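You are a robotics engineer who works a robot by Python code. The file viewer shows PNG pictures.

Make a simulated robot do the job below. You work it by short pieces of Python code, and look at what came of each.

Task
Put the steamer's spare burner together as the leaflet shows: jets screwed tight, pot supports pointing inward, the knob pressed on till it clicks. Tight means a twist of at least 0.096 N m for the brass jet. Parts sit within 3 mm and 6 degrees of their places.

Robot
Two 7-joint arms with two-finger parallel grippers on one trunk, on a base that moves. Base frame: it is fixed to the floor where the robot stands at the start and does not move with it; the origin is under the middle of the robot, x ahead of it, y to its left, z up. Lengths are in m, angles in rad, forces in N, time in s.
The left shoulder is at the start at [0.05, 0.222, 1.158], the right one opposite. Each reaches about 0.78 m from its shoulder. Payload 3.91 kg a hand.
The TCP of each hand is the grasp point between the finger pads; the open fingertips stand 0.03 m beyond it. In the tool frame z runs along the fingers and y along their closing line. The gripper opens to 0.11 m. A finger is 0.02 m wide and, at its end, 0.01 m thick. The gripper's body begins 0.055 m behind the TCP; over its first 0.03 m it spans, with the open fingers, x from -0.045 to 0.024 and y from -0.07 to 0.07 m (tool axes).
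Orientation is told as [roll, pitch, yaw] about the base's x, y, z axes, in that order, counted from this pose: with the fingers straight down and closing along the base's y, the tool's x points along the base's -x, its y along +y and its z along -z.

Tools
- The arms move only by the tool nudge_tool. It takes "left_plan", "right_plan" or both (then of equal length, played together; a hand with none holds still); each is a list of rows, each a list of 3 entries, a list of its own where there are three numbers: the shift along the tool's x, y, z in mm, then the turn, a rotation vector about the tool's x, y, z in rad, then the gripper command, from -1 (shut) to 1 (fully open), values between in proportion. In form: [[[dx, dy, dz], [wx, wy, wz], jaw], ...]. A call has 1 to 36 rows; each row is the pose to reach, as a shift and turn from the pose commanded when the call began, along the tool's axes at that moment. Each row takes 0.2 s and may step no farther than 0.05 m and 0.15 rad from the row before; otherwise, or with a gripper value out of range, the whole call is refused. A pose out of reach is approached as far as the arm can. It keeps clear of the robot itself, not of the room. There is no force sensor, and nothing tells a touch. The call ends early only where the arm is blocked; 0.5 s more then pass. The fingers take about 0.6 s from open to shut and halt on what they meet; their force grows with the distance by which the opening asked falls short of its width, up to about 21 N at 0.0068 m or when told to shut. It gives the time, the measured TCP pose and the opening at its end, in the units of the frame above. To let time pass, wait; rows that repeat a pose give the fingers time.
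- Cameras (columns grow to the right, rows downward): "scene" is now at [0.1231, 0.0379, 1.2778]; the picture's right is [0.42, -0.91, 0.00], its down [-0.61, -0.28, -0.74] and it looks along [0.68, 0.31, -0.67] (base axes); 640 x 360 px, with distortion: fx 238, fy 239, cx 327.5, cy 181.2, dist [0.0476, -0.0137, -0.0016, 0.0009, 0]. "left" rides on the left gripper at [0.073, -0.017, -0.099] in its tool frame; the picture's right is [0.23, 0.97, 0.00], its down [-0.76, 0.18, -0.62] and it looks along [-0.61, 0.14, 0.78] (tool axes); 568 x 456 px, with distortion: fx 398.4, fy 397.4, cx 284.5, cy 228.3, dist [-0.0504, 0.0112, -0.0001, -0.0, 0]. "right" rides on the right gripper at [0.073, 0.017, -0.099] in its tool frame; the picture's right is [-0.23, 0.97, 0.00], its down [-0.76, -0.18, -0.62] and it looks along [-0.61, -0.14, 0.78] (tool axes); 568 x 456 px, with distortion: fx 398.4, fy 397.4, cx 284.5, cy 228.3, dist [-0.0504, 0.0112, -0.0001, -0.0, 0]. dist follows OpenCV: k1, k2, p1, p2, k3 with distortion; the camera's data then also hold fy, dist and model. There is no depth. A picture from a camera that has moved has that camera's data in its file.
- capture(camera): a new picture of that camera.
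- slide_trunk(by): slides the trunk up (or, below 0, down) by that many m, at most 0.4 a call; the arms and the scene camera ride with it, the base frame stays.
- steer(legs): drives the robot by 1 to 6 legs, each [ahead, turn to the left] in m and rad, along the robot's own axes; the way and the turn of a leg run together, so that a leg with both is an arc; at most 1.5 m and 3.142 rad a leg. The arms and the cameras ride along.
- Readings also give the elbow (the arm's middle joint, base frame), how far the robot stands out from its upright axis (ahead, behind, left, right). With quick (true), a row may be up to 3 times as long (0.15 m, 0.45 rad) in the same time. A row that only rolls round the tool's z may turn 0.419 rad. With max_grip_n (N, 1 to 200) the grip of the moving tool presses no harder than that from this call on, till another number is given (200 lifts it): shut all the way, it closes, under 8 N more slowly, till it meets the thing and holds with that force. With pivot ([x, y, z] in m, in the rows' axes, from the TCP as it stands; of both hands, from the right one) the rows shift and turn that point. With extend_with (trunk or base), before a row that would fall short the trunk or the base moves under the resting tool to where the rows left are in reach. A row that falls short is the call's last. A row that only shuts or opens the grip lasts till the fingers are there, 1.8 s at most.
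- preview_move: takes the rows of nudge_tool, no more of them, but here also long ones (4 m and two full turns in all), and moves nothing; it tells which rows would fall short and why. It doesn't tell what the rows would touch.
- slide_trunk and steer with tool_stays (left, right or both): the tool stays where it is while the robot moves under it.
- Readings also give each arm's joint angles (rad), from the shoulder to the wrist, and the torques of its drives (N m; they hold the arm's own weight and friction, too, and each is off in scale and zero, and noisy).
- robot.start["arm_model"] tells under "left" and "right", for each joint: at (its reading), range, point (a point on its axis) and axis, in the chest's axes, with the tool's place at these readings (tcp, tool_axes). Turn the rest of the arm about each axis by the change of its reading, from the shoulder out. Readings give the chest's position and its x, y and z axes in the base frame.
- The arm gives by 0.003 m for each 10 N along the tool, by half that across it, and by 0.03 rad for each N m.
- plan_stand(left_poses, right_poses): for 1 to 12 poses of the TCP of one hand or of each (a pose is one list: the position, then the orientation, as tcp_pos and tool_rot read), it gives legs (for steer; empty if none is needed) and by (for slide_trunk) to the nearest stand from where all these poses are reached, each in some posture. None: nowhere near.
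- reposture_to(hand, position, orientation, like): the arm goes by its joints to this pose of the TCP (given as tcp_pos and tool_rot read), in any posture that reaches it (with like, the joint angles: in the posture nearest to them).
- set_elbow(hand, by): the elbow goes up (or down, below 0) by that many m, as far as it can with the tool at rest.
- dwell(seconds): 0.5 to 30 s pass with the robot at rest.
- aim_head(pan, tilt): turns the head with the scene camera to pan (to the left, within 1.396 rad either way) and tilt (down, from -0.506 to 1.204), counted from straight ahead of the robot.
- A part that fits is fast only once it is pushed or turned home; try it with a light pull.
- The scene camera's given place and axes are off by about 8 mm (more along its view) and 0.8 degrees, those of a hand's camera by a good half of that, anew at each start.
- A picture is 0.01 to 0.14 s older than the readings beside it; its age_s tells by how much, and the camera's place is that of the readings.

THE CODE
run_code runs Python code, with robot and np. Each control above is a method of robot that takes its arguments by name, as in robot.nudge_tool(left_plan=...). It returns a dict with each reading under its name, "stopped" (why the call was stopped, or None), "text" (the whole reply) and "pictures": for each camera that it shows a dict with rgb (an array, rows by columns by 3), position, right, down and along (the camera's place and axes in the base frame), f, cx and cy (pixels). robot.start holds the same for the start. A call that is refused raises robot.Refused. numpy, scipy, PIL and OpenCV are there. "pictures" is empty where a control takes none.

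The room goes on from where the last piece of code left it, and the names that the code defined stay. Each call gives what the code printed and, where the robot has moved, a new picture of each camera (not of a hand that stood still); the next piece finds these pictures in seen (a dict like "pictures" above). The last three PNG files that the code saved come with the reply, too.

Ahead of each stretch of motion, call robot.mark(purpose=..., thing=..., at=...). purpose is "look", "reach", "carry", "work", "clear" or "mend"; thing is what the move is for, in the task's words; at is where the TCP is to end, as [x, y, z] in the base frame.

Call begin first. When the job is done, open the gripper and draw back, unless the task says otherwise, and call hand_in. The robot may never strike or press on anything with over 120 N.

Request:
begin()

```text
The code runs in /workdir/runs/start0.
time: 0.0
left_tcp_pos: [0.2697, 0.2085, 1.0872]
left_tool_rot: [-0.001, 0.0, 0.001]
left_gripper_width: 0.1101
left_joint angles: [-0.304, 2.232, 0.714, 2.395, -0.911, 1.319, -2.066]
left_joint torques: [5.8, 4.7, 4.29, -3.11, -0.02, -0.02, 0.06]
left_elbow: [0.1209, 0.4491, 1.3366]
right_tcp_pos: [0.3383, -0.0429, 1.1042]
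right_tool_rot: [0.001, 0.001, -0.002]
right_gripper_width: 0.1103
right_joint angles: [1.792, 0.412, -1.335, 1.934, -1.26, 1.792, -1.559]
right_joint torques: [12.43, 0.59, 4.81, -1.51, 0.17, -0.15, 0.02]
right_elbow: [0.3223, -0.3218, 1.2267]
trunk travel left (down, up): [-0.4, 0.082]
robot x, y, heading: [0.0009, -0.0012, -0.002]
stands out: [0.393, 0.293, 0.519, 0.383]
chest position: [0.0006, -0.001, 1.1578]
chest axes: [[1.0, 0.0, 0.0], [0.0, 1.0, 0.0], [0.0, 0.0, 1.0]]
head pan, tilt: [0.428, 0.733]
at 0 s; pictures: scene, right, left
```

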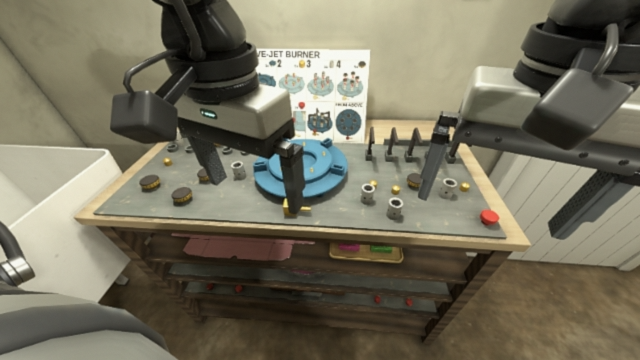

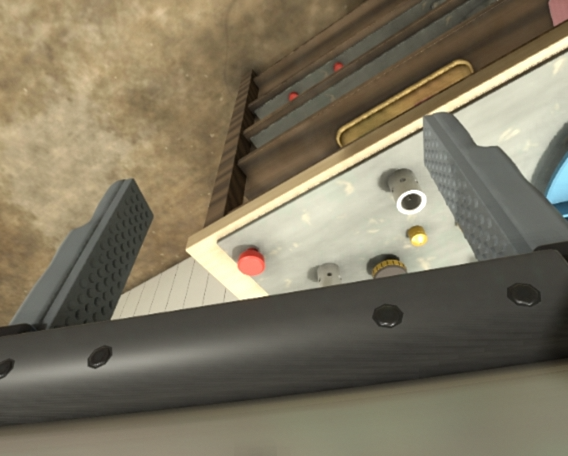

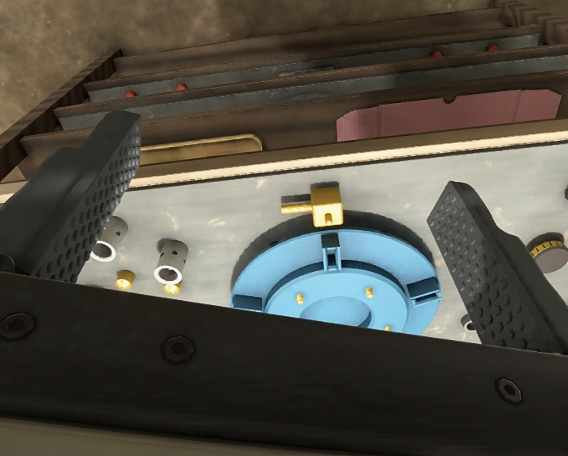

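```python
import cv2, json
from PIL import Image
print(robot.start.keys())
for k,v in robot.start.items():
    if k not in ('pictures','text'):
        print(k, v)
P=robot.start['pictures']
for c in P:
    print(c,{k:v for k,v in P[c].items() if k!='rgb'})
def save(img,name,box=None,s=1):
    if box is not None:
        x0,y0,x1,y1=box
        img=img[y0:y1,x0:x1]
    if s!=1: img=cv2.resize(img,None,fx=s,fy=s,interpolation=cv2.INTER_CUBIC)
    Image.fromarray(img).save(name)
save(P['scene']['rgb'],'a.png',(80,30,540,260),3)
save(P['scene']['rgb'],'b.png',(240,40,380,150),8)
```

```text
dict_keys(['stopped', 'text', 'time', 'left_tcp_pos', 'left_tool_rot', 'left_gripper_width', 'left_joint angles', 'left_joint torques', 'left_elbow', 'right_tcp_pos', 'right_tool_rot', 'right_gripper_width', 'right_joint angles', 'right_joint torques', 'right_elbow', 'trunk travel left (down, up)', 'robot x, y, heading', 'stands out', 'chest position', 'chest axes', 'head pan, tilt', 'pictures', 'arm_model'])
stopped None
time 0.0
left_tcp_pos [0.2697, 0.2085, 1.0872]
left_tool_rot [-0.001, 0.0, 0.001]
left_gripper_width 0.1101
left_joint angles [-0.304, 2.232, 0.714, 2.395, -0.911, 1.319, -2.066]
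left_joint torques [5.8, 4.7, 4.29, -3.11, -0.02, -0.02, 0.06]
left_elbow [0.1209, 0.4491, 1.3366]
right_tcp_pos [0.3383, -0.0429, 1.1042]
right_tool_rot [0.001, 0.001, -0.002]
right_gripper_width 0.1103
right_joint angles [1.792, 0.412, -1.335, 1.934, -1.26, 1.792, -1.559]
right_joint torques [12.43, 0.59, 4.81, -1.51, 0.17, -0.15, 0.02]
right_elbow [0.3223, -0.3218, 1.2267]
trunk travel left (down, up) [-0.4, 0.082]
robot x, y, heading [0.0009, -0.0012, -0.002]
stands out [0.393, 0.293, 0.519, 0.383]
chest position [0.0006, -0.001, 1.1578]
chest axes [[1.0, 0.0, 0.0], [0.0, 1.0, 0.0], [0.0, 0.0, 1.0]]
head pan, tilt [0.428, 0.733]
arm_model {'left': {'at': [-0.30299, 2.2314, 0.71297, 2.39389, -0.91036, 1.31999, -2.06699], 'range': [[-1.15192, 2.96706], [-0.40143, 2.56563], [-2.56563, 2.56563], [0.03491, 2.51327], [-2.86234, 2.86234], [-2.00713, 2.00713], [-3.00197, 3.00197]], 'point': [[0.05, 0.1578, 0.0], [0.05, 0.2222, 0.0], [0.0663, 0.2927, 0.0523], [0.122, 0.4492, 0.1796], [0.1799, 0.3755, 0.1687], [0.2702, 0.2087, 0.1202], [0.2702, 0.2087, 0.0652]], 'axis': [[0.0, -1.0, 0.0], [0.9544, 0.0, -0.2984], [-0.1831, -0.7896, -0.5857], [0.4461, 0.4641, -0.7652], [-0.4614, 0.8519, 0.2477], [0.8793, 0.4763, -0.0002], [0.0, 0.0004, 1.0]], 'slides': [False, False, False, False, False, False, False], 'tcp': [0.2702, 0.2086, -0.0698], 'tool_axes': [[-1.0, -0.0002, 0.0], [-0.0002, 1.0, -0.0004], [0.0, -0.0004, -1.0]]}, 'right': {'at': [1.79245, 0.4112, -1.33518, 1.93348, -1.25943, 1.79245, -1.55858], 'range': [[-1.15192, 2.96706], [-0.40143, 2.56563], [-2.56563, 2.56563], [0.03491, 2.51327], [-2.86234, 2.86234], [-2.00713, 2.00713], [-3.00197, 3.00197]], 'point': [[0.05, -0.1578, 0.0], [0.05, -0.2222, 0.0], [0.1298, -0.2579, 0.018], [0.3227, -0.3234, 0.0663], [0.3407, -0.2346, 0.0926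], [0.3386, -0.0437, 0.136], [0.3386, -0.0436, 0.081]], 'axis': [[0.0, -1.0, 0.0], [0.2199, 0.0, -0.9755], [0.8942, -0.3997, 0.2016], [-0.3048, -0.2139, 0.9281], [-0.0108, 0.9752, 0.2212], [-0.9999, -0.0109, -0.0008], [0.0007, 0.0015, -1.0]], 'slides': [False, False, False, False, False, False, False], 'tcp': [0.3387, -0.0434, -0.054], 'tool_axes': [[-1.0, 0.0014, -0.0007], [0.0014, 1.0, 0.0015], [0.0007, 0.0015, -1.0]]}}
scene {'position': array([0.1231, 0.0379, 1.2778]), 'right': array([ 0.4153, -0.9097,  0.    ]), 'down': array([-0.609 , -0.278 , -0.7428]), 'along': array([ 0.6757,  0.3085, -0.6695]), 'f': 238.0, 'cx': 327.5, 'cy': 181.2, 'fy': 239.0, 'dist': array([ 0.0476, -0.0137, -0.0016,  0.0009,  0.    ]), 'model': 'radial', 'age_s': 0.032}
right {'position': array([ 0.2651, -0.026 ,  1.2016]), 'right': array([0.2284, 0.9735, 0.0016]), 'down': array([ 0.7612, -0.1797,  0.6231]), 'along': array([ 0.607 , -0.1411, -0.7821]), 'f': 398.4, 'cx': 284.5, 'cy': 228.3, 'fy': 397.4, 'dist': array([-0.0504,  0.0112, -0.0001, -0.    ,  0.    ]), 'model': 'radial', 'age_s': 0.043}
left {'position': array([0.1984, 0.1927, 1.1884]), 'right': array([-0.2262,  0.9741,  0.0021]), 'down': array([0.7631, 0.1759, 0.6219]), 'along': array([ 0.6055,  0.1423, -0.783 ]), 'f': 398.4, 'cx': 284.5, 'cy': 228.3, 'fy': 397.4, 'dist': array([-0.0504,  0.0112, -0.0001, -0.    ,  0.    ]), 'model': 'radial', 'age_s': 0.048}
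at 0 s; pictures: a.png, b.png
```

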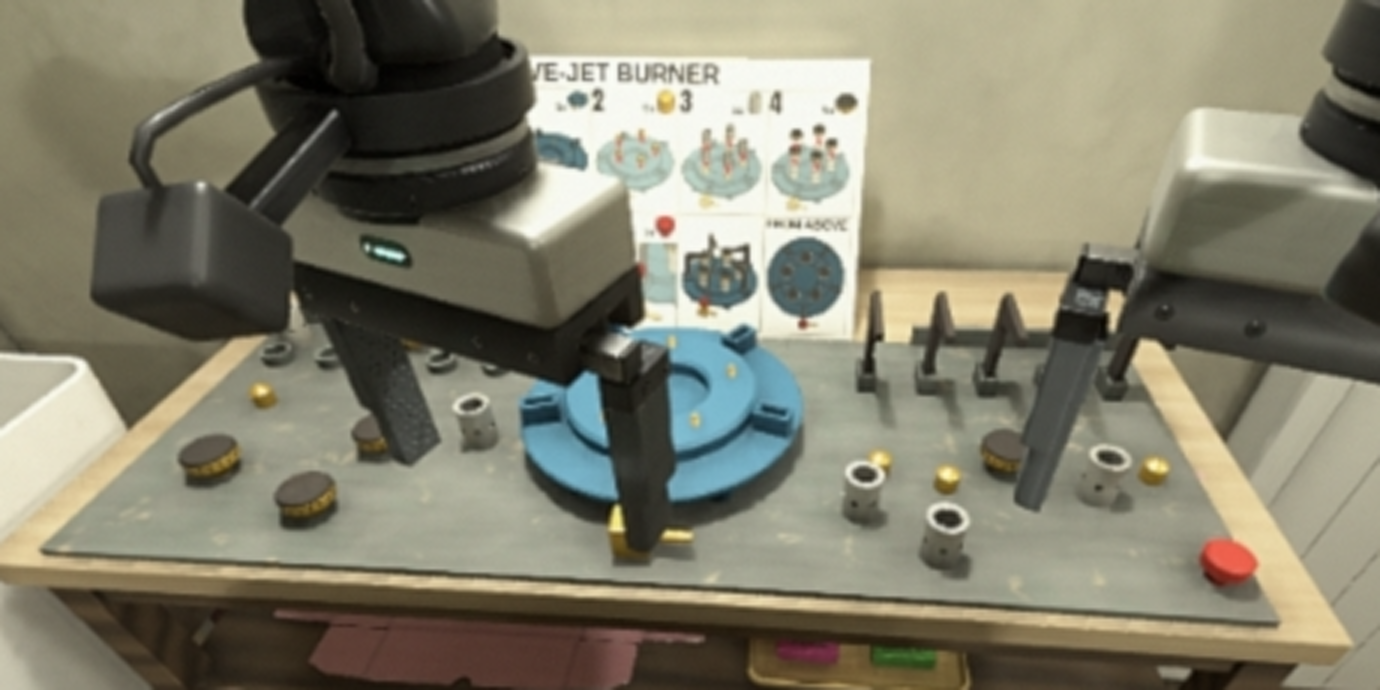

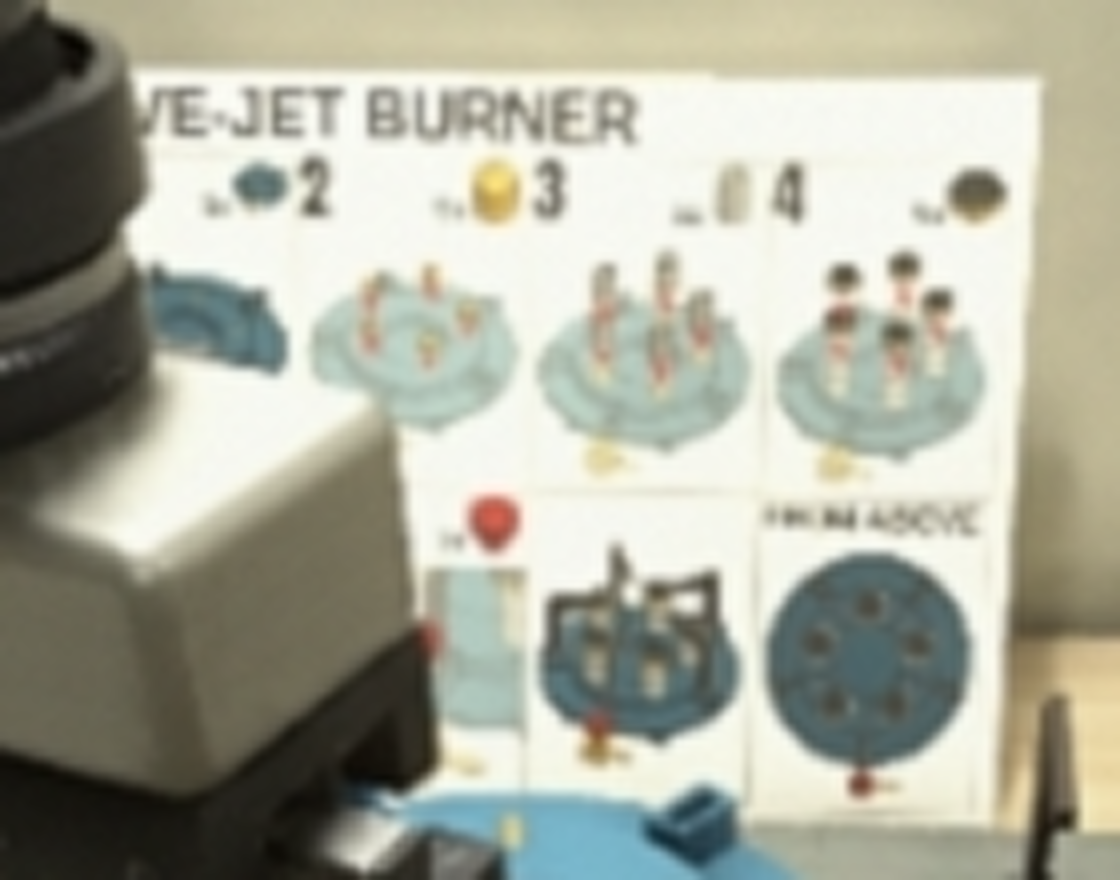

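```python
from scipy.spatial.transform import Rotation as Rot
def Kd(c):
    K=np.array([[c['f'],0,c['cx']],[0,c.get('fy',c['f']),c['cy']],[0,0,1.]]); return K,np.array(c['dist'],float)
def Rc(c): return np.stack([c['right'],c['down'],c['along']],1)
def ray(c,uv):
    K,d=Kd(c)
    n=cv2.undistortPointsIter(np.array([[uv]],float),K,d,None,None,(3,50,1e-9))[0,0]
    v=Rc(c)@np.array([n[0],n[1],1.]); return np.array(c['position'],float),v/np.linalg.norm(v)
def onz(c,uv,z):
    o,v=ray(c,uv); return o+v*(z-o[2])/v[2]
def proj(c,X):
    K,d=Kd(c); X=np.atleast_2d(np.array(X,float))
    Xc=(X-c['position'])@Rc(c)
    return cv2.projectPoints(Xc,np.zeros(3),np.zeros(3),K,d)[0][:,0]
def tri(obs):
    A=np.zeros((3,3));b=np.zeros(3)
    rs=[ray(c,uv) for c,uv in obs]
    for o,v in rs:
        M=np.eye(3)-np.outer(v,v);A+=M;b+=M@o
    X=np.linalg.solve(A,b)
    return X,[round(float(np.linalg.norm(np.cross(X-o,v)))*1000,1) for o,v in rs]
np.set_printoptions(precision=4,suppress=True,linewidth=160)
S,L,R=P['scene'],P['left'],P['right']
print('knob',tri([(S,(489.5,216)),(R,(251,263))]))
print('tubeA top',tri([(S,(395.5,202.5)),(R,(411,202)),(L,(101,250))]))
print('tubeB top',tri([(S,(367.5,188)),(L,(168,274))]))
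print('jet',tri([(S,(395.5,189)),(R,(418,238)),(L,(124,281))]))
print('corner',tri([(S,(530,245)),(R,(187,247))]))
save(L['rgb'],'a.png',(200,160,460,350),5)
save(R['rgb'],'b.png',(220,150,480,300),5)
```

```text
knob (array([ 0.5077, -0.1135,  0.9323]), [1.0, 1.0])
tubeA top (array([0.5418, 0.0535, 0.8497]), [8.4, 6.2, 3.2])
tubeB top (array([0.58  , 0.1313, 0.8378]), [4.8, 4.8])
jet (array([0.6281, 0.0671, 0.8145]), [8.2, 5.9, 3.0])
corner (array([ 0.498 , -0.1836,  0.902 ]), [3.0, 3.0])
at 0 s; pictures: a.png, b.png
```

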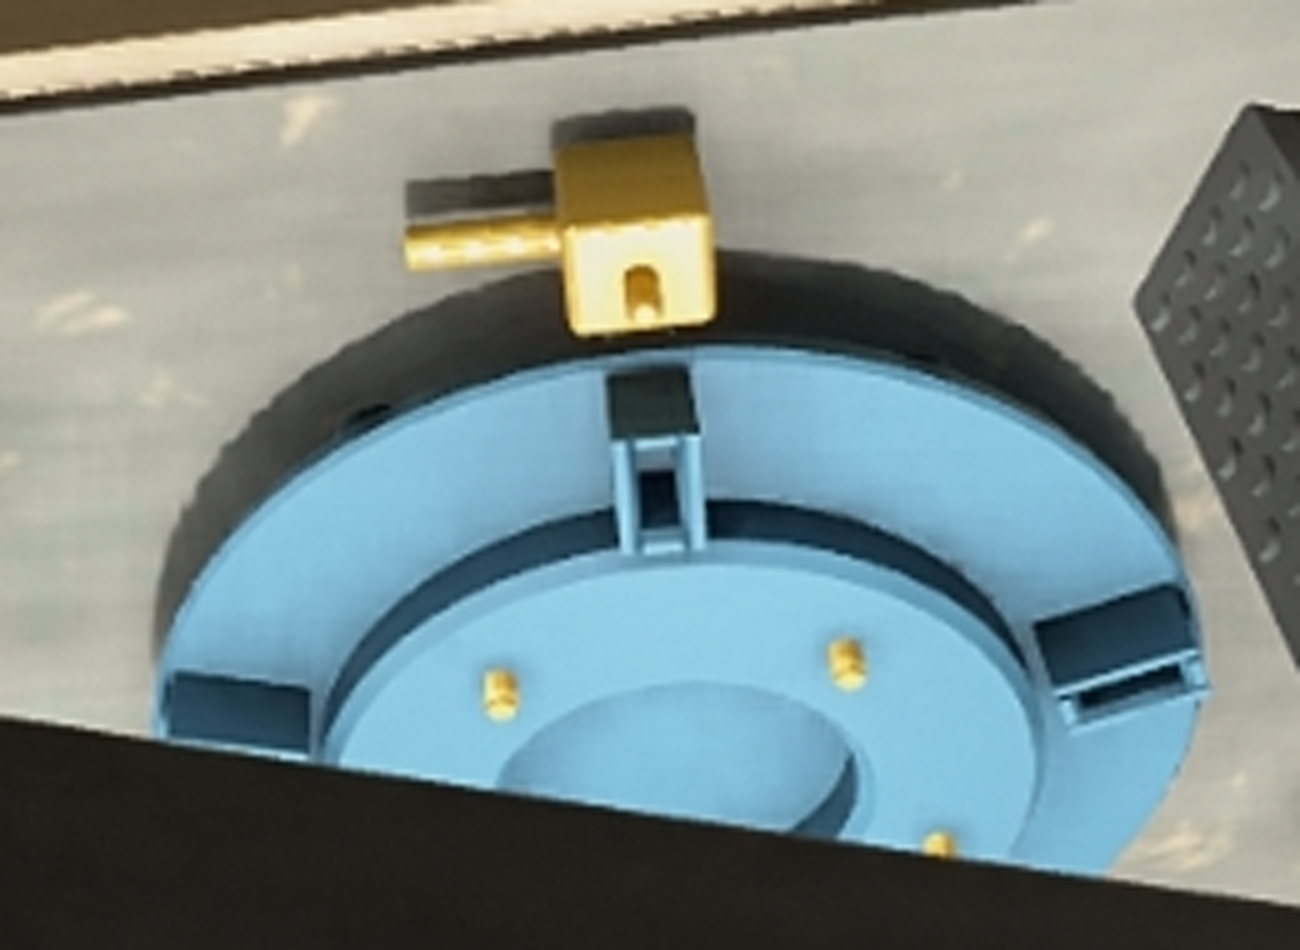

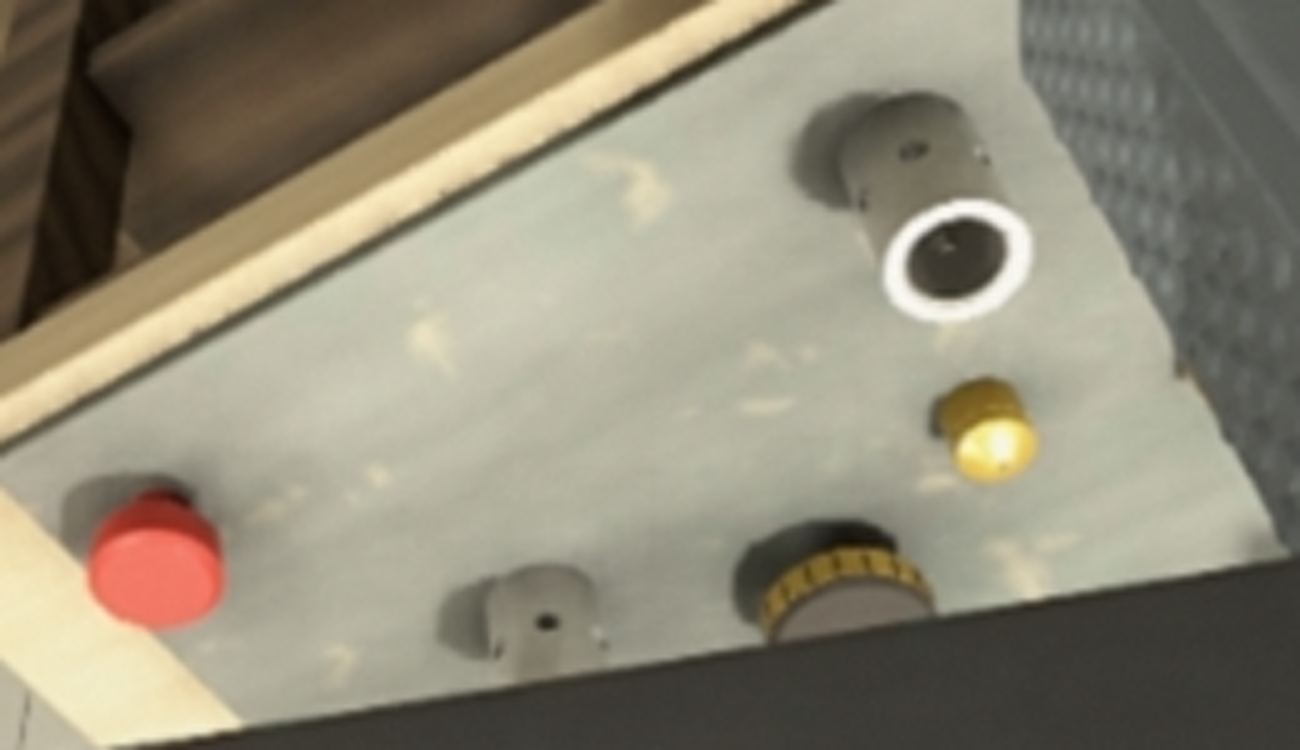

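```python
print('tubeA top LR',tri([(R,(411.5,202)),(L,(101,250))]))
print('jet LR',tri([(R,(418.5,239)),(L,(124,283))]))
for z in (0.78,0.80,0.82):
    print(z)
    for n,uv in dict(matFL=(94,213),matFR=(506,237),matBR=(460,143),tFL=(76,217),tFR=(530,245),tBR=(450,121),knob=(489,224),valve=(292,214),leafBR=(365,143)).items():
        print('  ',n,onz(S,uv,z))
    print('  L mat edge',onz(L,(200,183),z),onz(L,(568,143),z),' R',onz(R,(218,241),z),onz(R,(386,150),z))
save(L['rgb'],'a.png',(0,100,568,380),2.4)
save(S['rgb'],'b.png',(120,120,280,230),8)
save(S['rgb'],'c.png',(350,115,520,240),8)
```

```text
tubeA top LR (array([0.541 , 0.0543, 0.8443]), [2.2, 2.2])
jet LR (array([0.6283, 0.0687, 0.8116]), [2.8, 2.8])
0.78
   matFL [0.2532 0.7778 0.78  ]
   matFR [ 0.6213 -0.2118  0.78  ]
   matBR [ 1.0222 -0.0938  0.78  ]
   tFL [0.2261 0.8048 0.78  ]
   tFR [ 0.6192 -0.2596  0.78  ]
   tBR [ 1.1859 -0.0477  0.78  ]
   knob [ 0.6482 -0.1768  0.78  ]
   valve [0.4653 0.2999 0.78  ]
   leafBR [0.8798 0.2275 0.78  ]
  L mat edge [0.4691 0.1521 0.78  ] [0.3195 0.5551 0.78  ]  R [ 0.5931 -0.1972  0.78  ] [0.5049 0.041  0.78  ]
0.8
   matFL [0.248  0.7481 0.8   ]
   matFR [ 0.6013 -0.2017  0.8   ]
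   matBR [ 0.9861 -0.0885  0.8   ]
   tFL [0.222 0.774 0.8  ]
   tFR [ 0.5993 -0.2476  0.8   ]
   tBR [ 1.1432 -0.0443  0.8   ]
   knob [ 0.6271 -0.1682  0.8   ]
   valve [0.4516 0.2893 0.8   ]
   leafBR [0.8494 0.2199 0.8   ]
  L mat edge [0.4558 0.1541 0.8   ] [0.3136 0.5373 0.8   ]  R [ 0.5776 -0.1891  0.8   ] [0.4935 0.0378 0.8   ]
0.82
   matFL [0.2427 0.7183 0.82  ]
   matFR [ 0.5813 -0.1917  0.82  ]
   matBR [ 0.95   -0.0833  0.82  ]
   tFL [0.2179 0.7432 0.82  ]
   tFR [ 0.5793 -0.2357  0.82  ]
   tBR [ 1.1005 -0.0408  0.82  ]
   knob [ 0.606  -0.1596  0.82  ]
   valve [0.4378 0.2788 0.82  ]
   leafBR [0.819  0.2123 0.82  ]
  L mat edge [0.4426 0.1561 0.82  ] [0.3076 0.5196 0.82  ]  R [ 0.562  -0.1809  0.82  ] [0.4821 0.0346 0.82  ]
at 0 s; pictures: a.png, b.png, c.png
```

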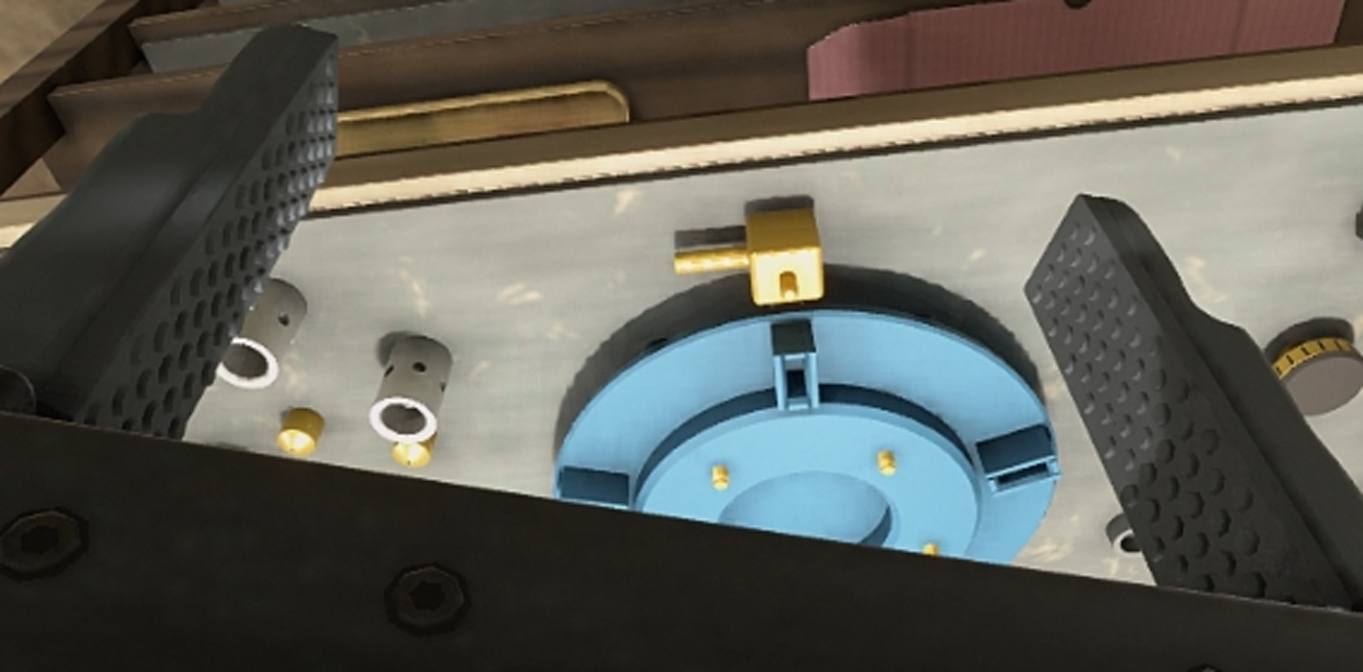

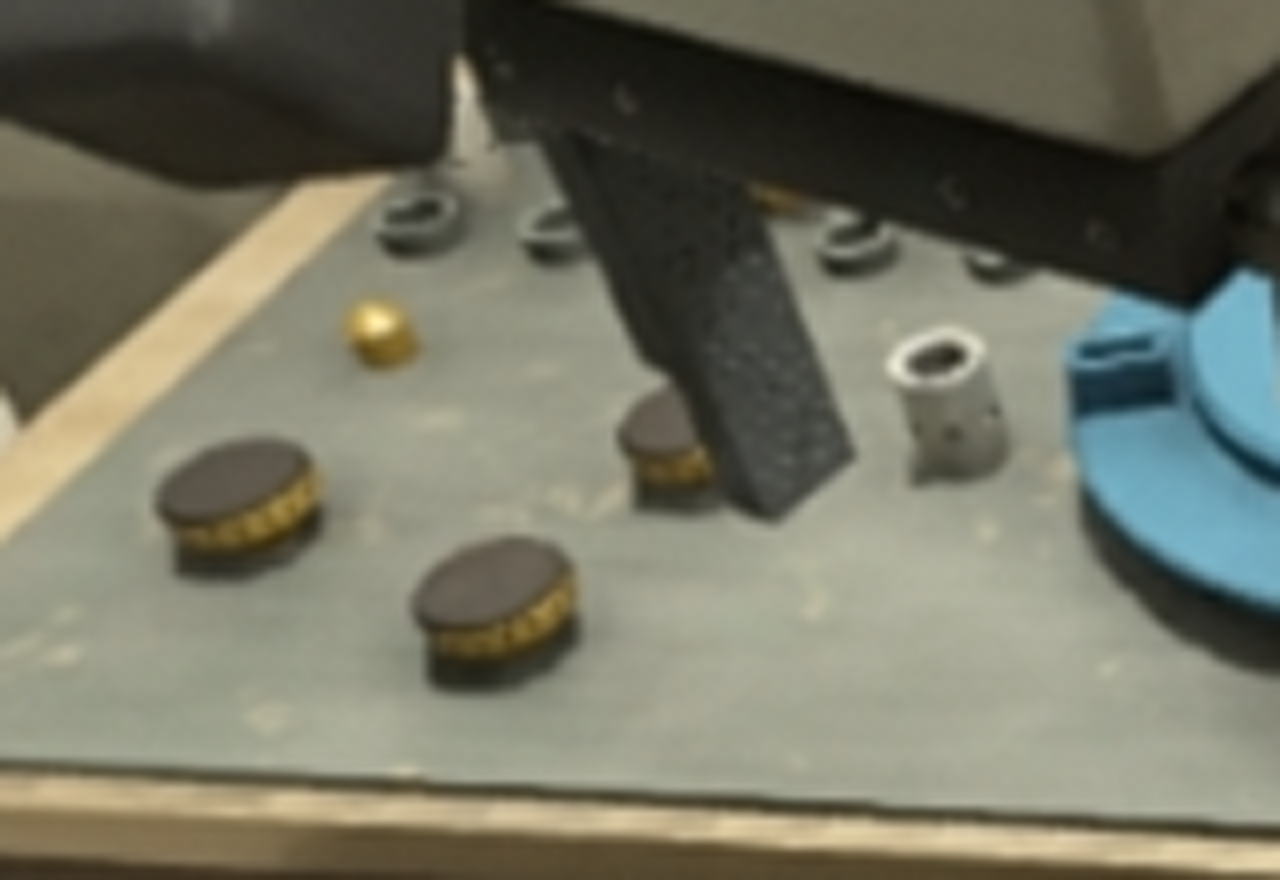

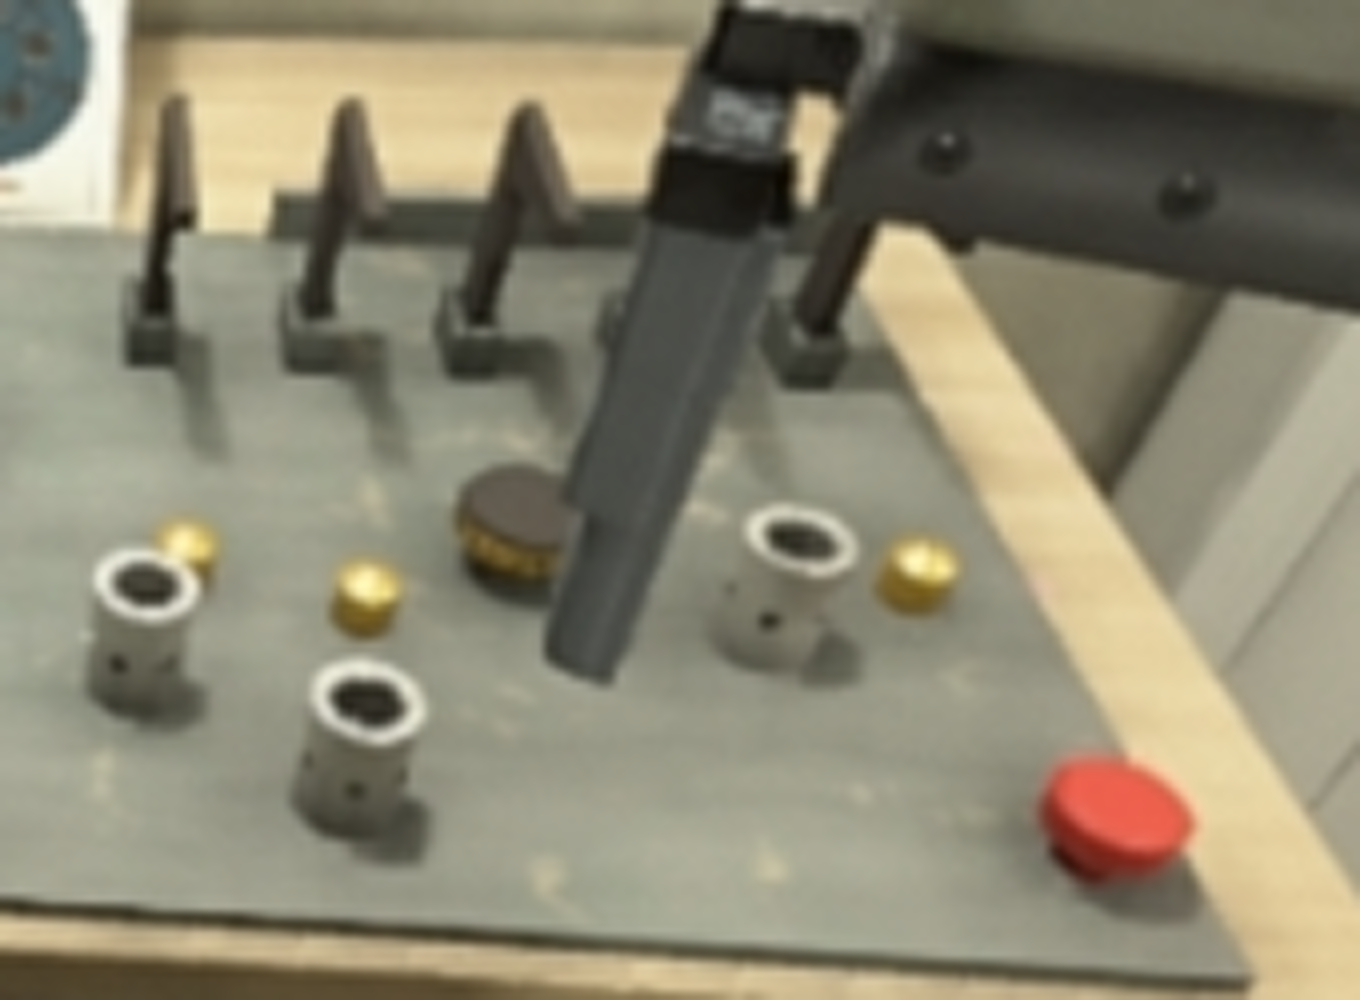

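```python
th=0.356
n_=np.array([np.cos(th),np.sin(th),0]); l_=np.array([-np.sin(th),np.cos(th),0])
def tab(X): return np.array([X@n_,X@l_,X[2]])
items=dict(sup1=((368.5,158),.81),sup2=((389.5,158.5),.81),sup3=((409,159),.81),sup5=((451,160),.81),sup1top=((372,128),.88),sup1tip=((373,142),.88),
 jetR1=((373,183),.815),jetR2=((395.5,188),.815),jetR3=((465,185.5),.815),jetL1=((167.5,160.5),.815),
 tubeR1=((368,188),.845),tubeR2=((396,202.5),.845),tubeR3=((450,182.5),.845),tubeL1=((237,165),.845),
 capR=((415,177.5),.825),capL1=((149.5,179.5),.825),capL2=((181.5,192.5),.825),capL3=((203,173),.825),knob=((489.5,215),.83),
 ring1=((172,147),.81),ring2=((189,148.5),.81),ring4=((227,150),.81),ring5=((245,152),.81),
 stud1=((312,170),.845),stud2=((323.7,153.5),.845),stud3=((304,144),.845),valve=((292,214),.8),leafBR=((365,143),.8),bodyL=((253,170),.825),bodyR=((348,166),.825))
for k,(uv,z) in items.items(): print(k,tab(onz(S,uv,z)))
for k,uv,z in (('studa',(300,299),.845),('studb',(369.5,294),.845),('spindle',(329,221),.85),('sock',(331.5,258),.845)): print(k,tab(onz(L,uv,z)))
X=onz(S,(451,160),.81); X[2]=0.87
print(robot.plan_stand(right_poses=[list(X)+[0,0,th]]))
X=onz(S,(368.5,158),.81); X[2]=0.87
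print(robot.plan_stand(right_poses=[list(X)+[0,0,th]]))
```

```text
sup1 [ 0.7688 -0.0959  0.81  ]
sup2 [ 0.7707 -0.1638  0.81  ]
sup3 [ 0.7721 -0.2261  0.81  ]
sup5 [ 0.7752 -0.3576  0.81  ]
sup1top [ 0.8391 -0.1028  0.88  ]
sup1tip [ 0.7553 -0.1005  0.88  ]
jetR1 [ 0.6424 -0.1013  0.815 ]
jetR2 [ 0.6261 -0.1625  0.815 ]
jetR3 [ 0.6501 -0.3561  0.815 ]
jetL1 [0.7002 0.5396 0.815 ]
tubeR1 [ 0.5886 -0.0808  0.845 ]
tubeR2 [ 0.5418 -0.1465  0.845 ]
tubeR3 [ 0.6256 -0.2987  0.845 ]
tubeL1 [0.6583 0.2957 0.845 ]
capR [ 0.6633 -0.2204  0.825 ]
capL1 [0.5998 0.5275 0.825 ]
capL2 [0.5564 0.4135 0.825 ]
capL3 [0.6385 0.3941 0.825 ]
knob [ 0.5317 -0.3656  0.83  ]
ring1 [0.7804 0.5728 0.81  ]
ring2 [0.7765 0.5121 0.81  ]
ring4 [0.7785 0.3823 0.81  ]
ring5 [0.772  0.3183 0.81  ]
stud1 [0.6519 0.075  0.845 ]
stud2 [0.7346 0.0484 0.845 ]
stud3 [0.7826 0.1172 0.845 ]
valve [0.5241 0.1138 0.8   ]
leafBR [ 0.8728 -0.09    0.8   ]
bodyL [0.663  0.2543 0.825 ]
bodyR [ 0.703  -0.0286  0.825 ]
studa [0.6417 0.0823 0.845 ]
studb [0.644  0.1711 0.845 ]
spindle [0.5161 0.1264 0.85  ]
sock [0.5751 0.1264 0.845 ]
{'stopped': None, 'text': 'legs: [[0.0, -0.588], [0.2704, 0.0], [0.0, 1.635]]\nby: 0.0', 'legs': [[0.0, -0.588], [0.2704, 0.0], [0.0, 1.635]], 'by': 0.0, 'pictures': {}}
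{'stopped': None, 'text': 'legs: [[0.15, 0.0], [0.0, 1.047]]\nby: 0.0', 'legs': [[0.15, 0.0], [0.0, 1.047]], 'by': 0.0, 'pictures': {}}
at 0 s; pictures: scene
```

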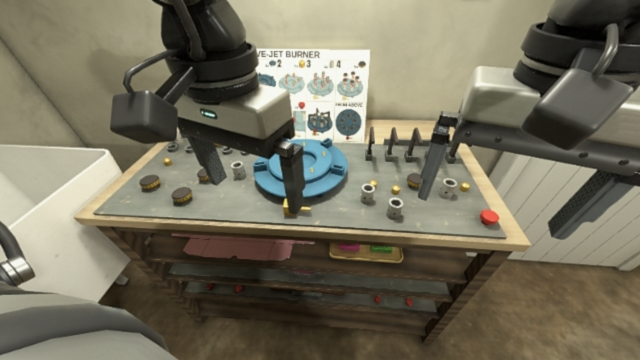

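```python
im=np.clip((S['rgb']/255.)**0.55*255,0,255).astype(np.uint8)
save(im,'a.png',(60,190,560,360),2.8)
for uv in [(424,341),(190,318),(440,310),(130,282)]:
    print(uv,tab(onz(S,uv,0)))
```

```text
(424, 341) [ 0.4954 -0.4199  0.    ]
(190, 318) [0.5113 0.6878 0.    ]
(440, 310) [ 0.6345 -0.5292  0.    ]
(130, 282) [0.6623 1.0934 0.    ]
at 0 s; pictures: a.png
```

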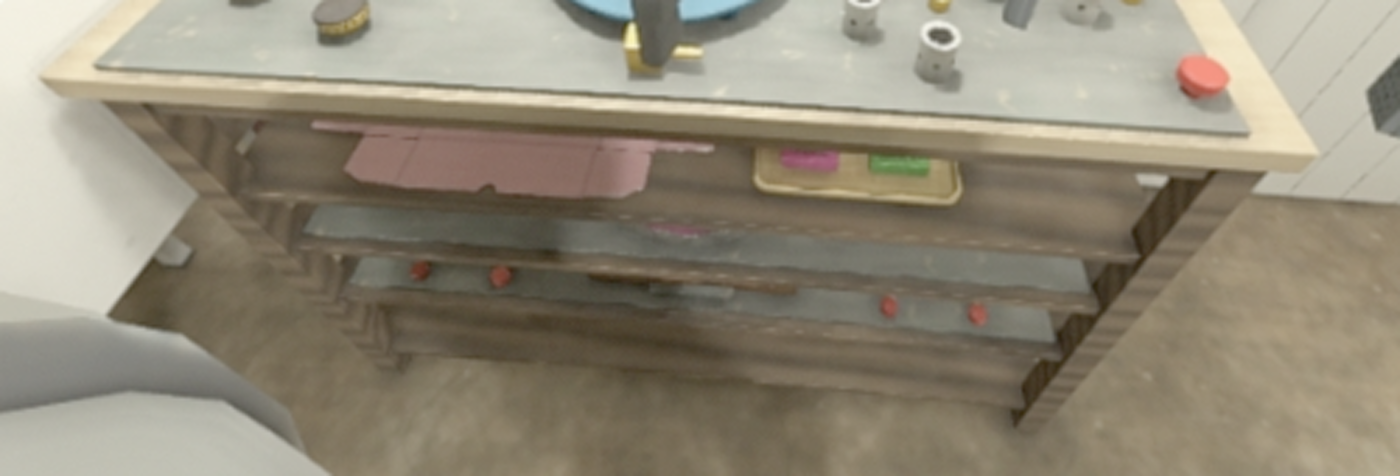

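```python
robot.mark(purpose="reach",thing="burner parts on the table",at=[0.40,0.20,1.10])
phi=1.15; Lr=0.145*phi/np.sin(phi)
r=robot.steer(legs=[[0,phi+th+0.002],[Lr,-phi]])
print(r['text'])
r=robot.aim_head(pan=0.0,tilt=0.95)
print(r['text'])
```

```text
time: 7.2
left_tcp_pos: [0.2791, 0.4323, 1.0878]
left_tool_rot: [0.0, 0.0, 0.362]
left_gripper_width: 0.1101
left_joint angles: [-0.302, 2.231, 0.712, 2.396, -0.911, 1.321, -2.066]
left_joint torques: [6.18, 4.34, 4.31, -2.82, -0.06, -0.06, 0.06]
left_elbow: [0.0543, 0.605, 1.3378]
right_tcp_pos: [0.4332, 0.221, 1.1038]
right_tool_rot: [0.001, 0.0, 0.359]
right_gripper_width: 0.1103
right_joint angles: [1.791, 0.412, -1.335, 1.934, -1.26, 1.792, -1.557]
right_joint torques: [13.05, 0.29, 4.85, -1.42, 0.15, -0.08, 0.03]
right_elbow: [0.5157, -0.0459, 1.2251]
trunk travel left (down, up): [-0.4, 0.082]
robot x, y, heading: [0.1018, 0.1447, 0.361]
stands out: [0.393, 0.293, 0.519, 0.384]
chest position: [0.1013, 0.142, 1.157]
chest axes: [[0.9356, 0.353, 0.0002], [-0.353, 0.9356, 0.0], [-0.0002, 0.0, 1.0]]
head pan, tilt: [0.428, 0.733]
time: 8.5
left_tcp_pos: [0.2795, 0.4322, 1.0878]
left_tool_rot: [0.0, 0.0, 0.362]
left_gripper_width: 0.1101
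left_joint angles: [-0.302, 2.231, 0.712, 2.396, -0.911, 1.319, -2.066]
left_joint torques: [5.68, 5.0, 4.3, -3.0, -0.04, -0.04, 0.03]
left_elbow: [0.0553, 0.6024, 1.3368]
right_tcp_pos: [0.4334, 0.2209, 1.1038]
right_tool_rot: [0.001, 0.0, 0.359]
right_gripper_width: 0.1103
right_joint angles: [1.792, 0.412, -1.335, 1.934, -1.26, 1.792, -1.557]
right_joint torques: [12.66, 0.82, 4.72, -1.29, 0.17, -0.17, 0.01]
right_elbow: [0.5157, -0.0459, 1.2251]
trunk travel left (down, up): [-0.4, 0.082]
robot x, y, heading: [0.1019, 0.1448, 0.361]
stands out: [0.393, 0.293, 0.519, 0.384]
chest position: [0.1015, 0.142, 1.157]
chest axes: [[0.9357, 0.3527, 0.0], [-0.3527, 0.9357, 0.0], [0.0, 0.0, 1.0]]
head pan, tilt: [0.002, 0.951]
at 8 s; pictures: scene, right, left
```

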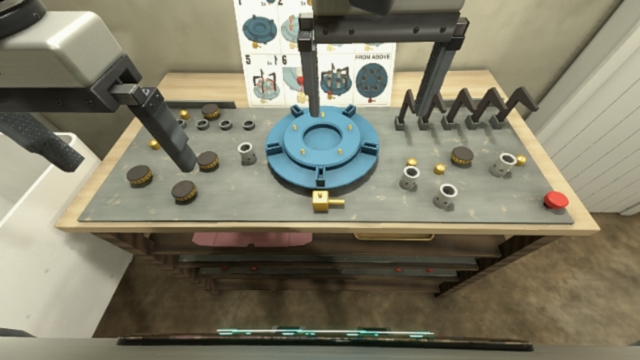

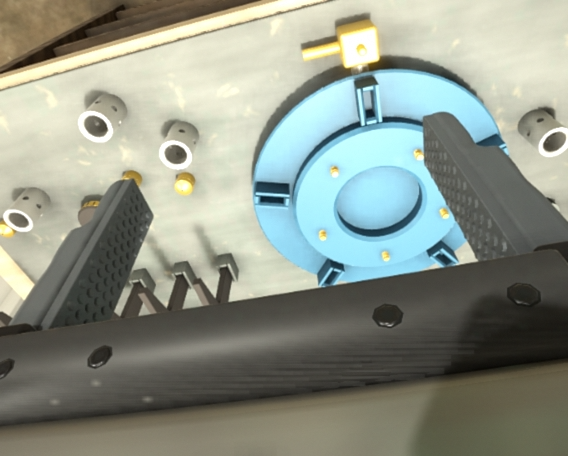

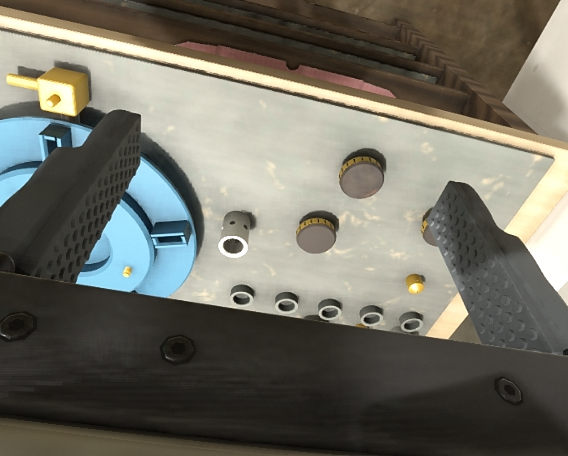

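```python
V1={k:dict(v) for k,v in seen.items()}
V0={k:dict(v) for k,v in P.items()}
S1=seen['scene']
save(S1['rgb'],'a.png',(225,0,405,115),7)
save(S1['rgb'],'b.png',(120,85,280,215),8)
save(S1['rgb'],'c.png',(385,75,585,225),7)
```

```text
at 8 s; pictures: a.png, b.png, c.png
```

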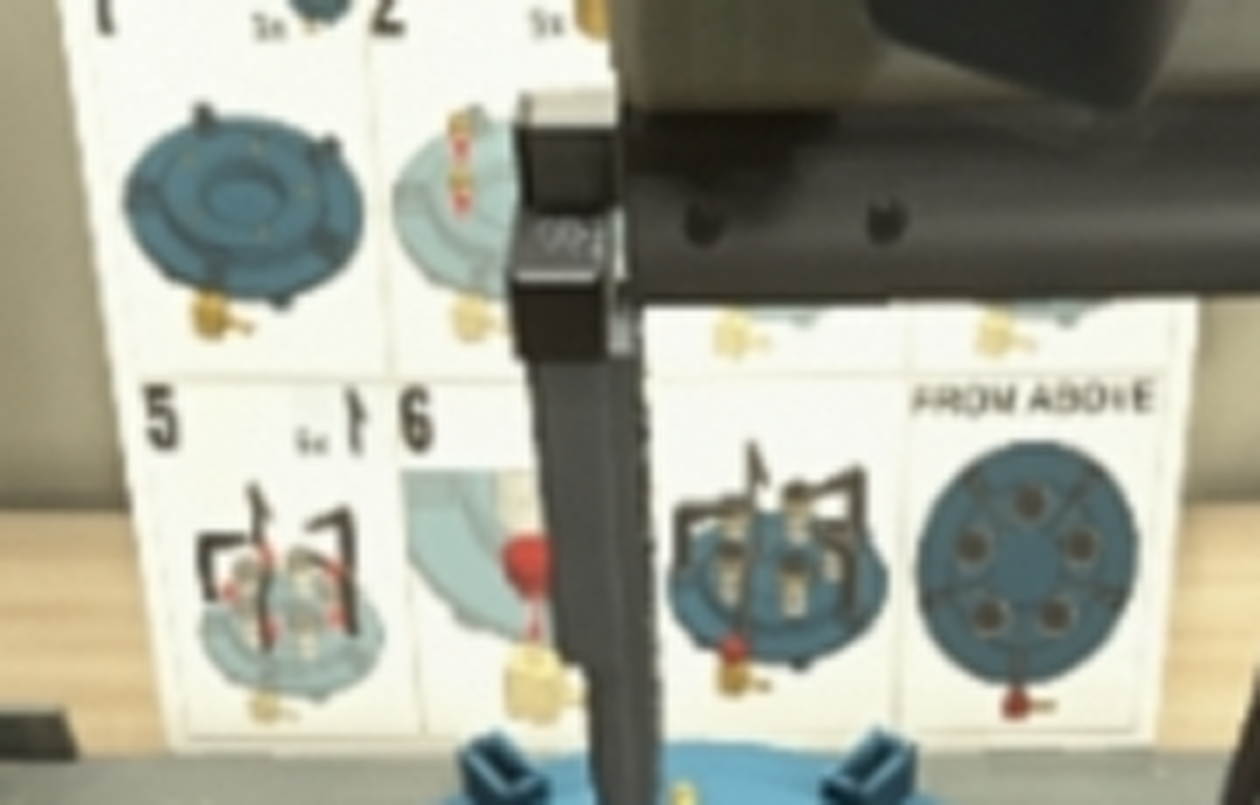

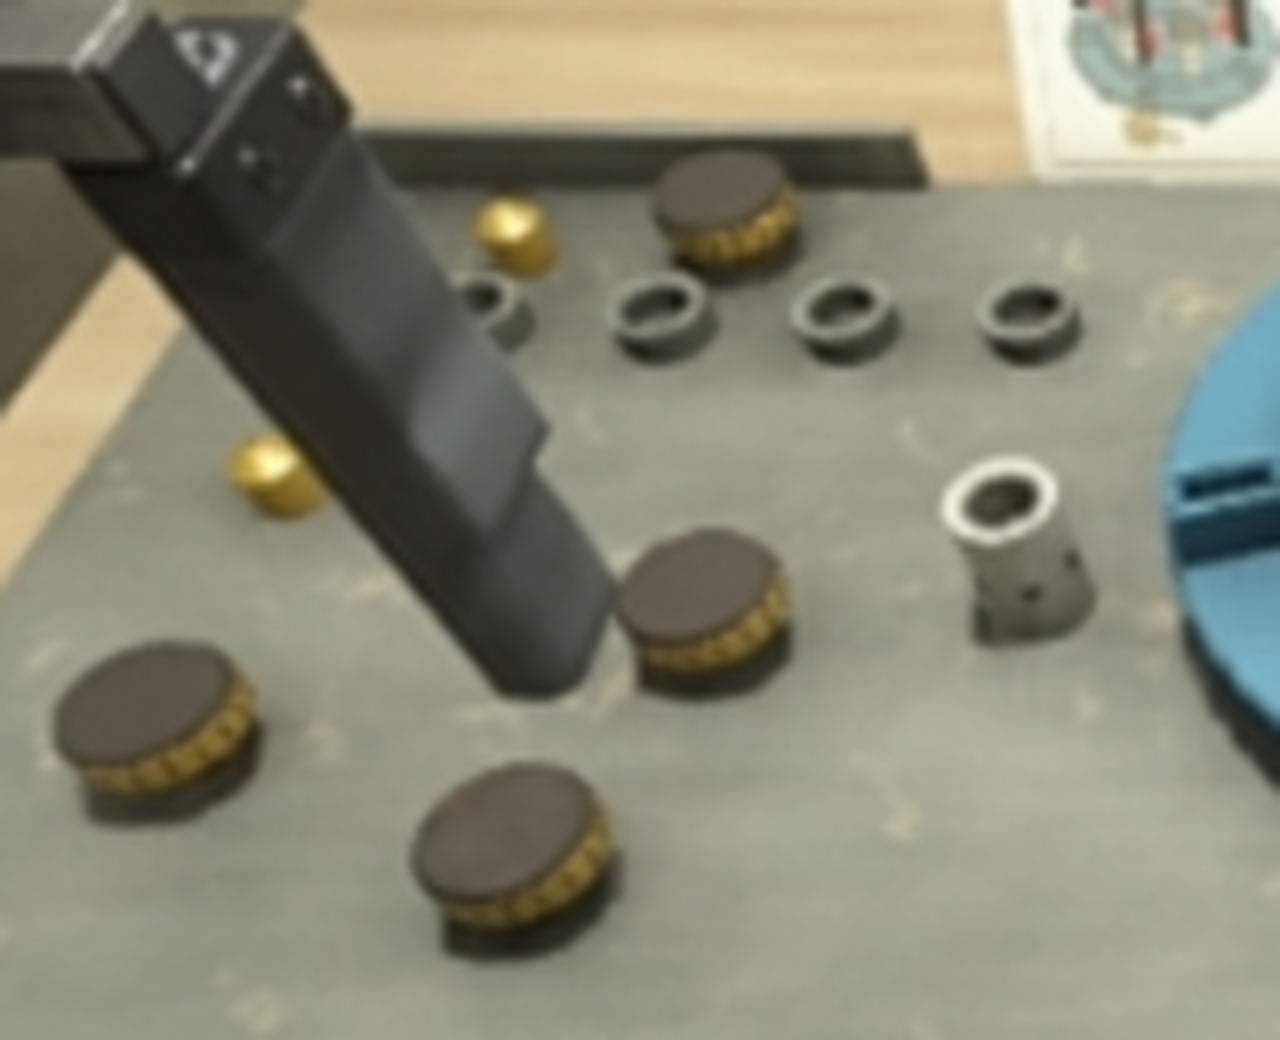

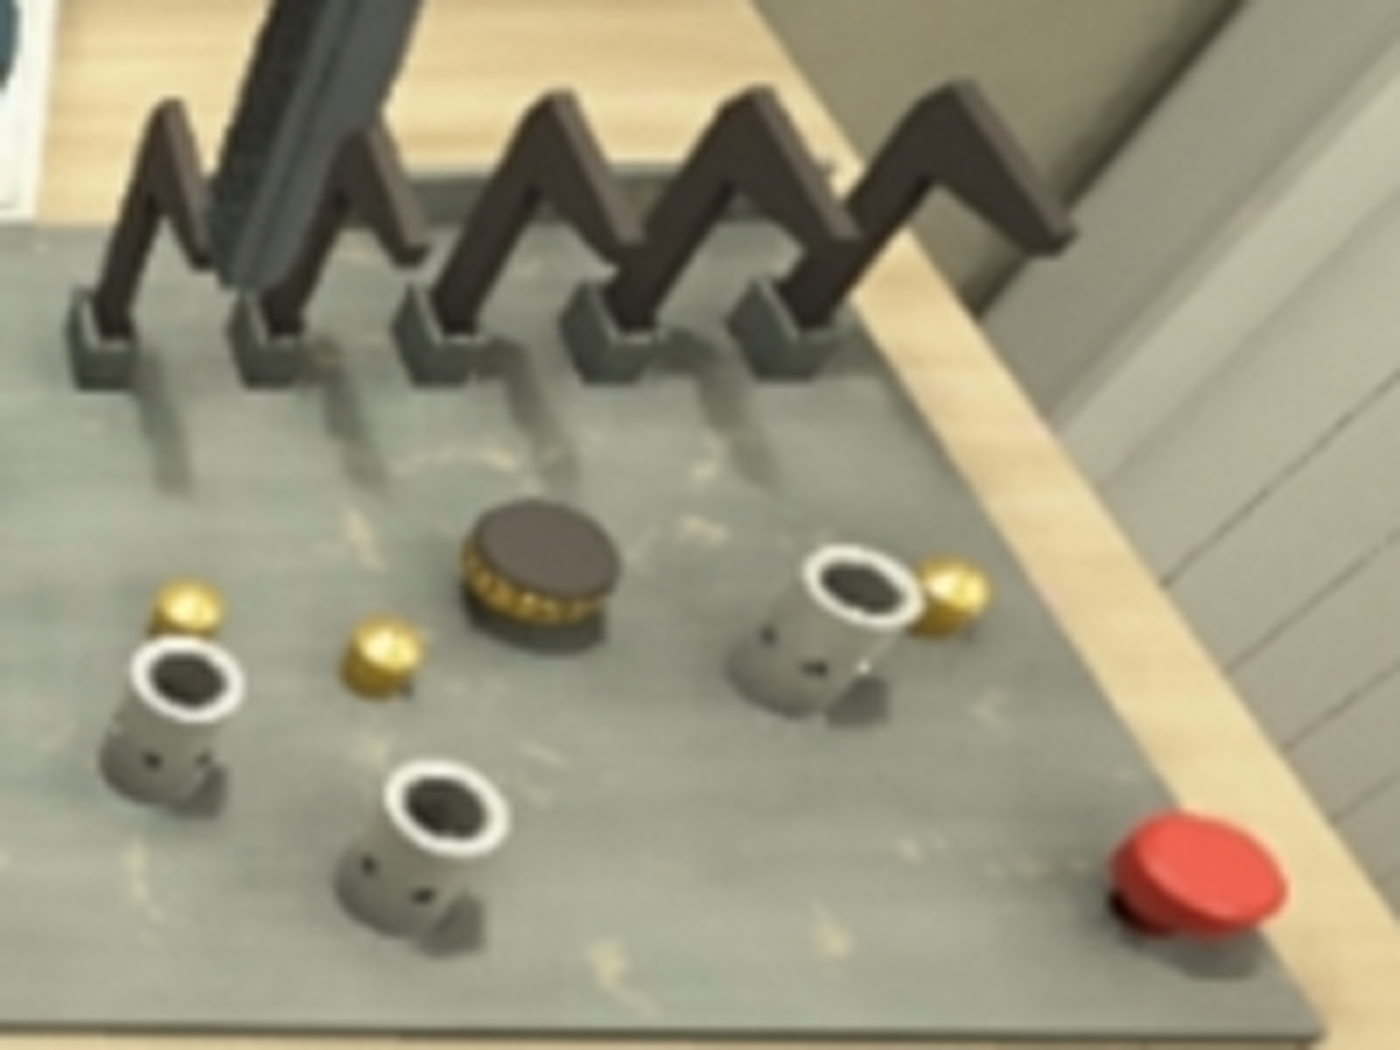

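```python
print({k:v for k,v in S1.items() if k!='rgb'})
im=np.clip((S1['rgb']/255.)**0.55*255,0,255).astype(np.uint8)
save(im,'a.png',(60,220,600,360),2.6)
for uv in [(320,335),(150,335),(500,338),(436,296),(208,290)]:
    print(uv,tab(onz(S1,uv,0)),tab(onz(S1,uv,0.3)),tab(onz(S1,uv,0.8)))
print(tab(np.array([0.1019,0.1448,0])))
for uv,z in [((184,113),.815),((210,109),.825),((154,143),.815),((57,227),.8),((600,230),.8)]:
    print(uv,tab(onz(S1,uv,z)))
```

```text
{'position': array([0.2122, 0.1839, 1.2593]), 'right': array([ 0.3539, -0.9353,  0.    ]), 'down': array([-0.761 , -0.2879, -0.5813]), 'along': array([ 0.5437,  0.2057, -0.8137]), 'f': 238.0, 'cx': 327.5, 'cy': 181.2, 'fy': 239.0, 'dist': array([ 0.0476, -0.0137, -0.0016,  0.0009,  0.    ]), 'model': 'radial', 'age_s': 0.03}
(320, 335) [0.3319 0.1323 0.    ] [0.3155 0.1242 0.3   ] [0.2881 0.1108 0.8   ]
(150, 335) [0.3347 0.8745 0.    ] [0.3176 0.6896 0.3   ] [0.2891 0.3815 0.8   ]
(500, 338) [ 0.3336 -0.6478  0.    ] [ 0.3168 -0.4701  0.3   ] [ 0.2887 -0.1738  0.8   ]
(436, 296) [ 0.4932 -0.4184  0.    ] [ 0.4384 -0.2953  0.3   ] [ 0.347  -0.0901  0.8   ]
(208, 290) [0.5131 0.6794 0.    ] [0.4535 0.541  0.3   ] [0.3542 0.3103 0.8   ]
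[0.146  0.1002 0.    ]
(184, 113) [0.8126 0.5061 0.815 ]
(210, 109) [0.819  0.4317 0.825 ]
(154, 143) [0.6955 0.5399 0.815 ]
(57, 227) [0.4735 0.6467 0.8   ]
(600, 230) [ 0.4737 -0.4445  0.8   ]
at 8 s; pictures: a.png
```

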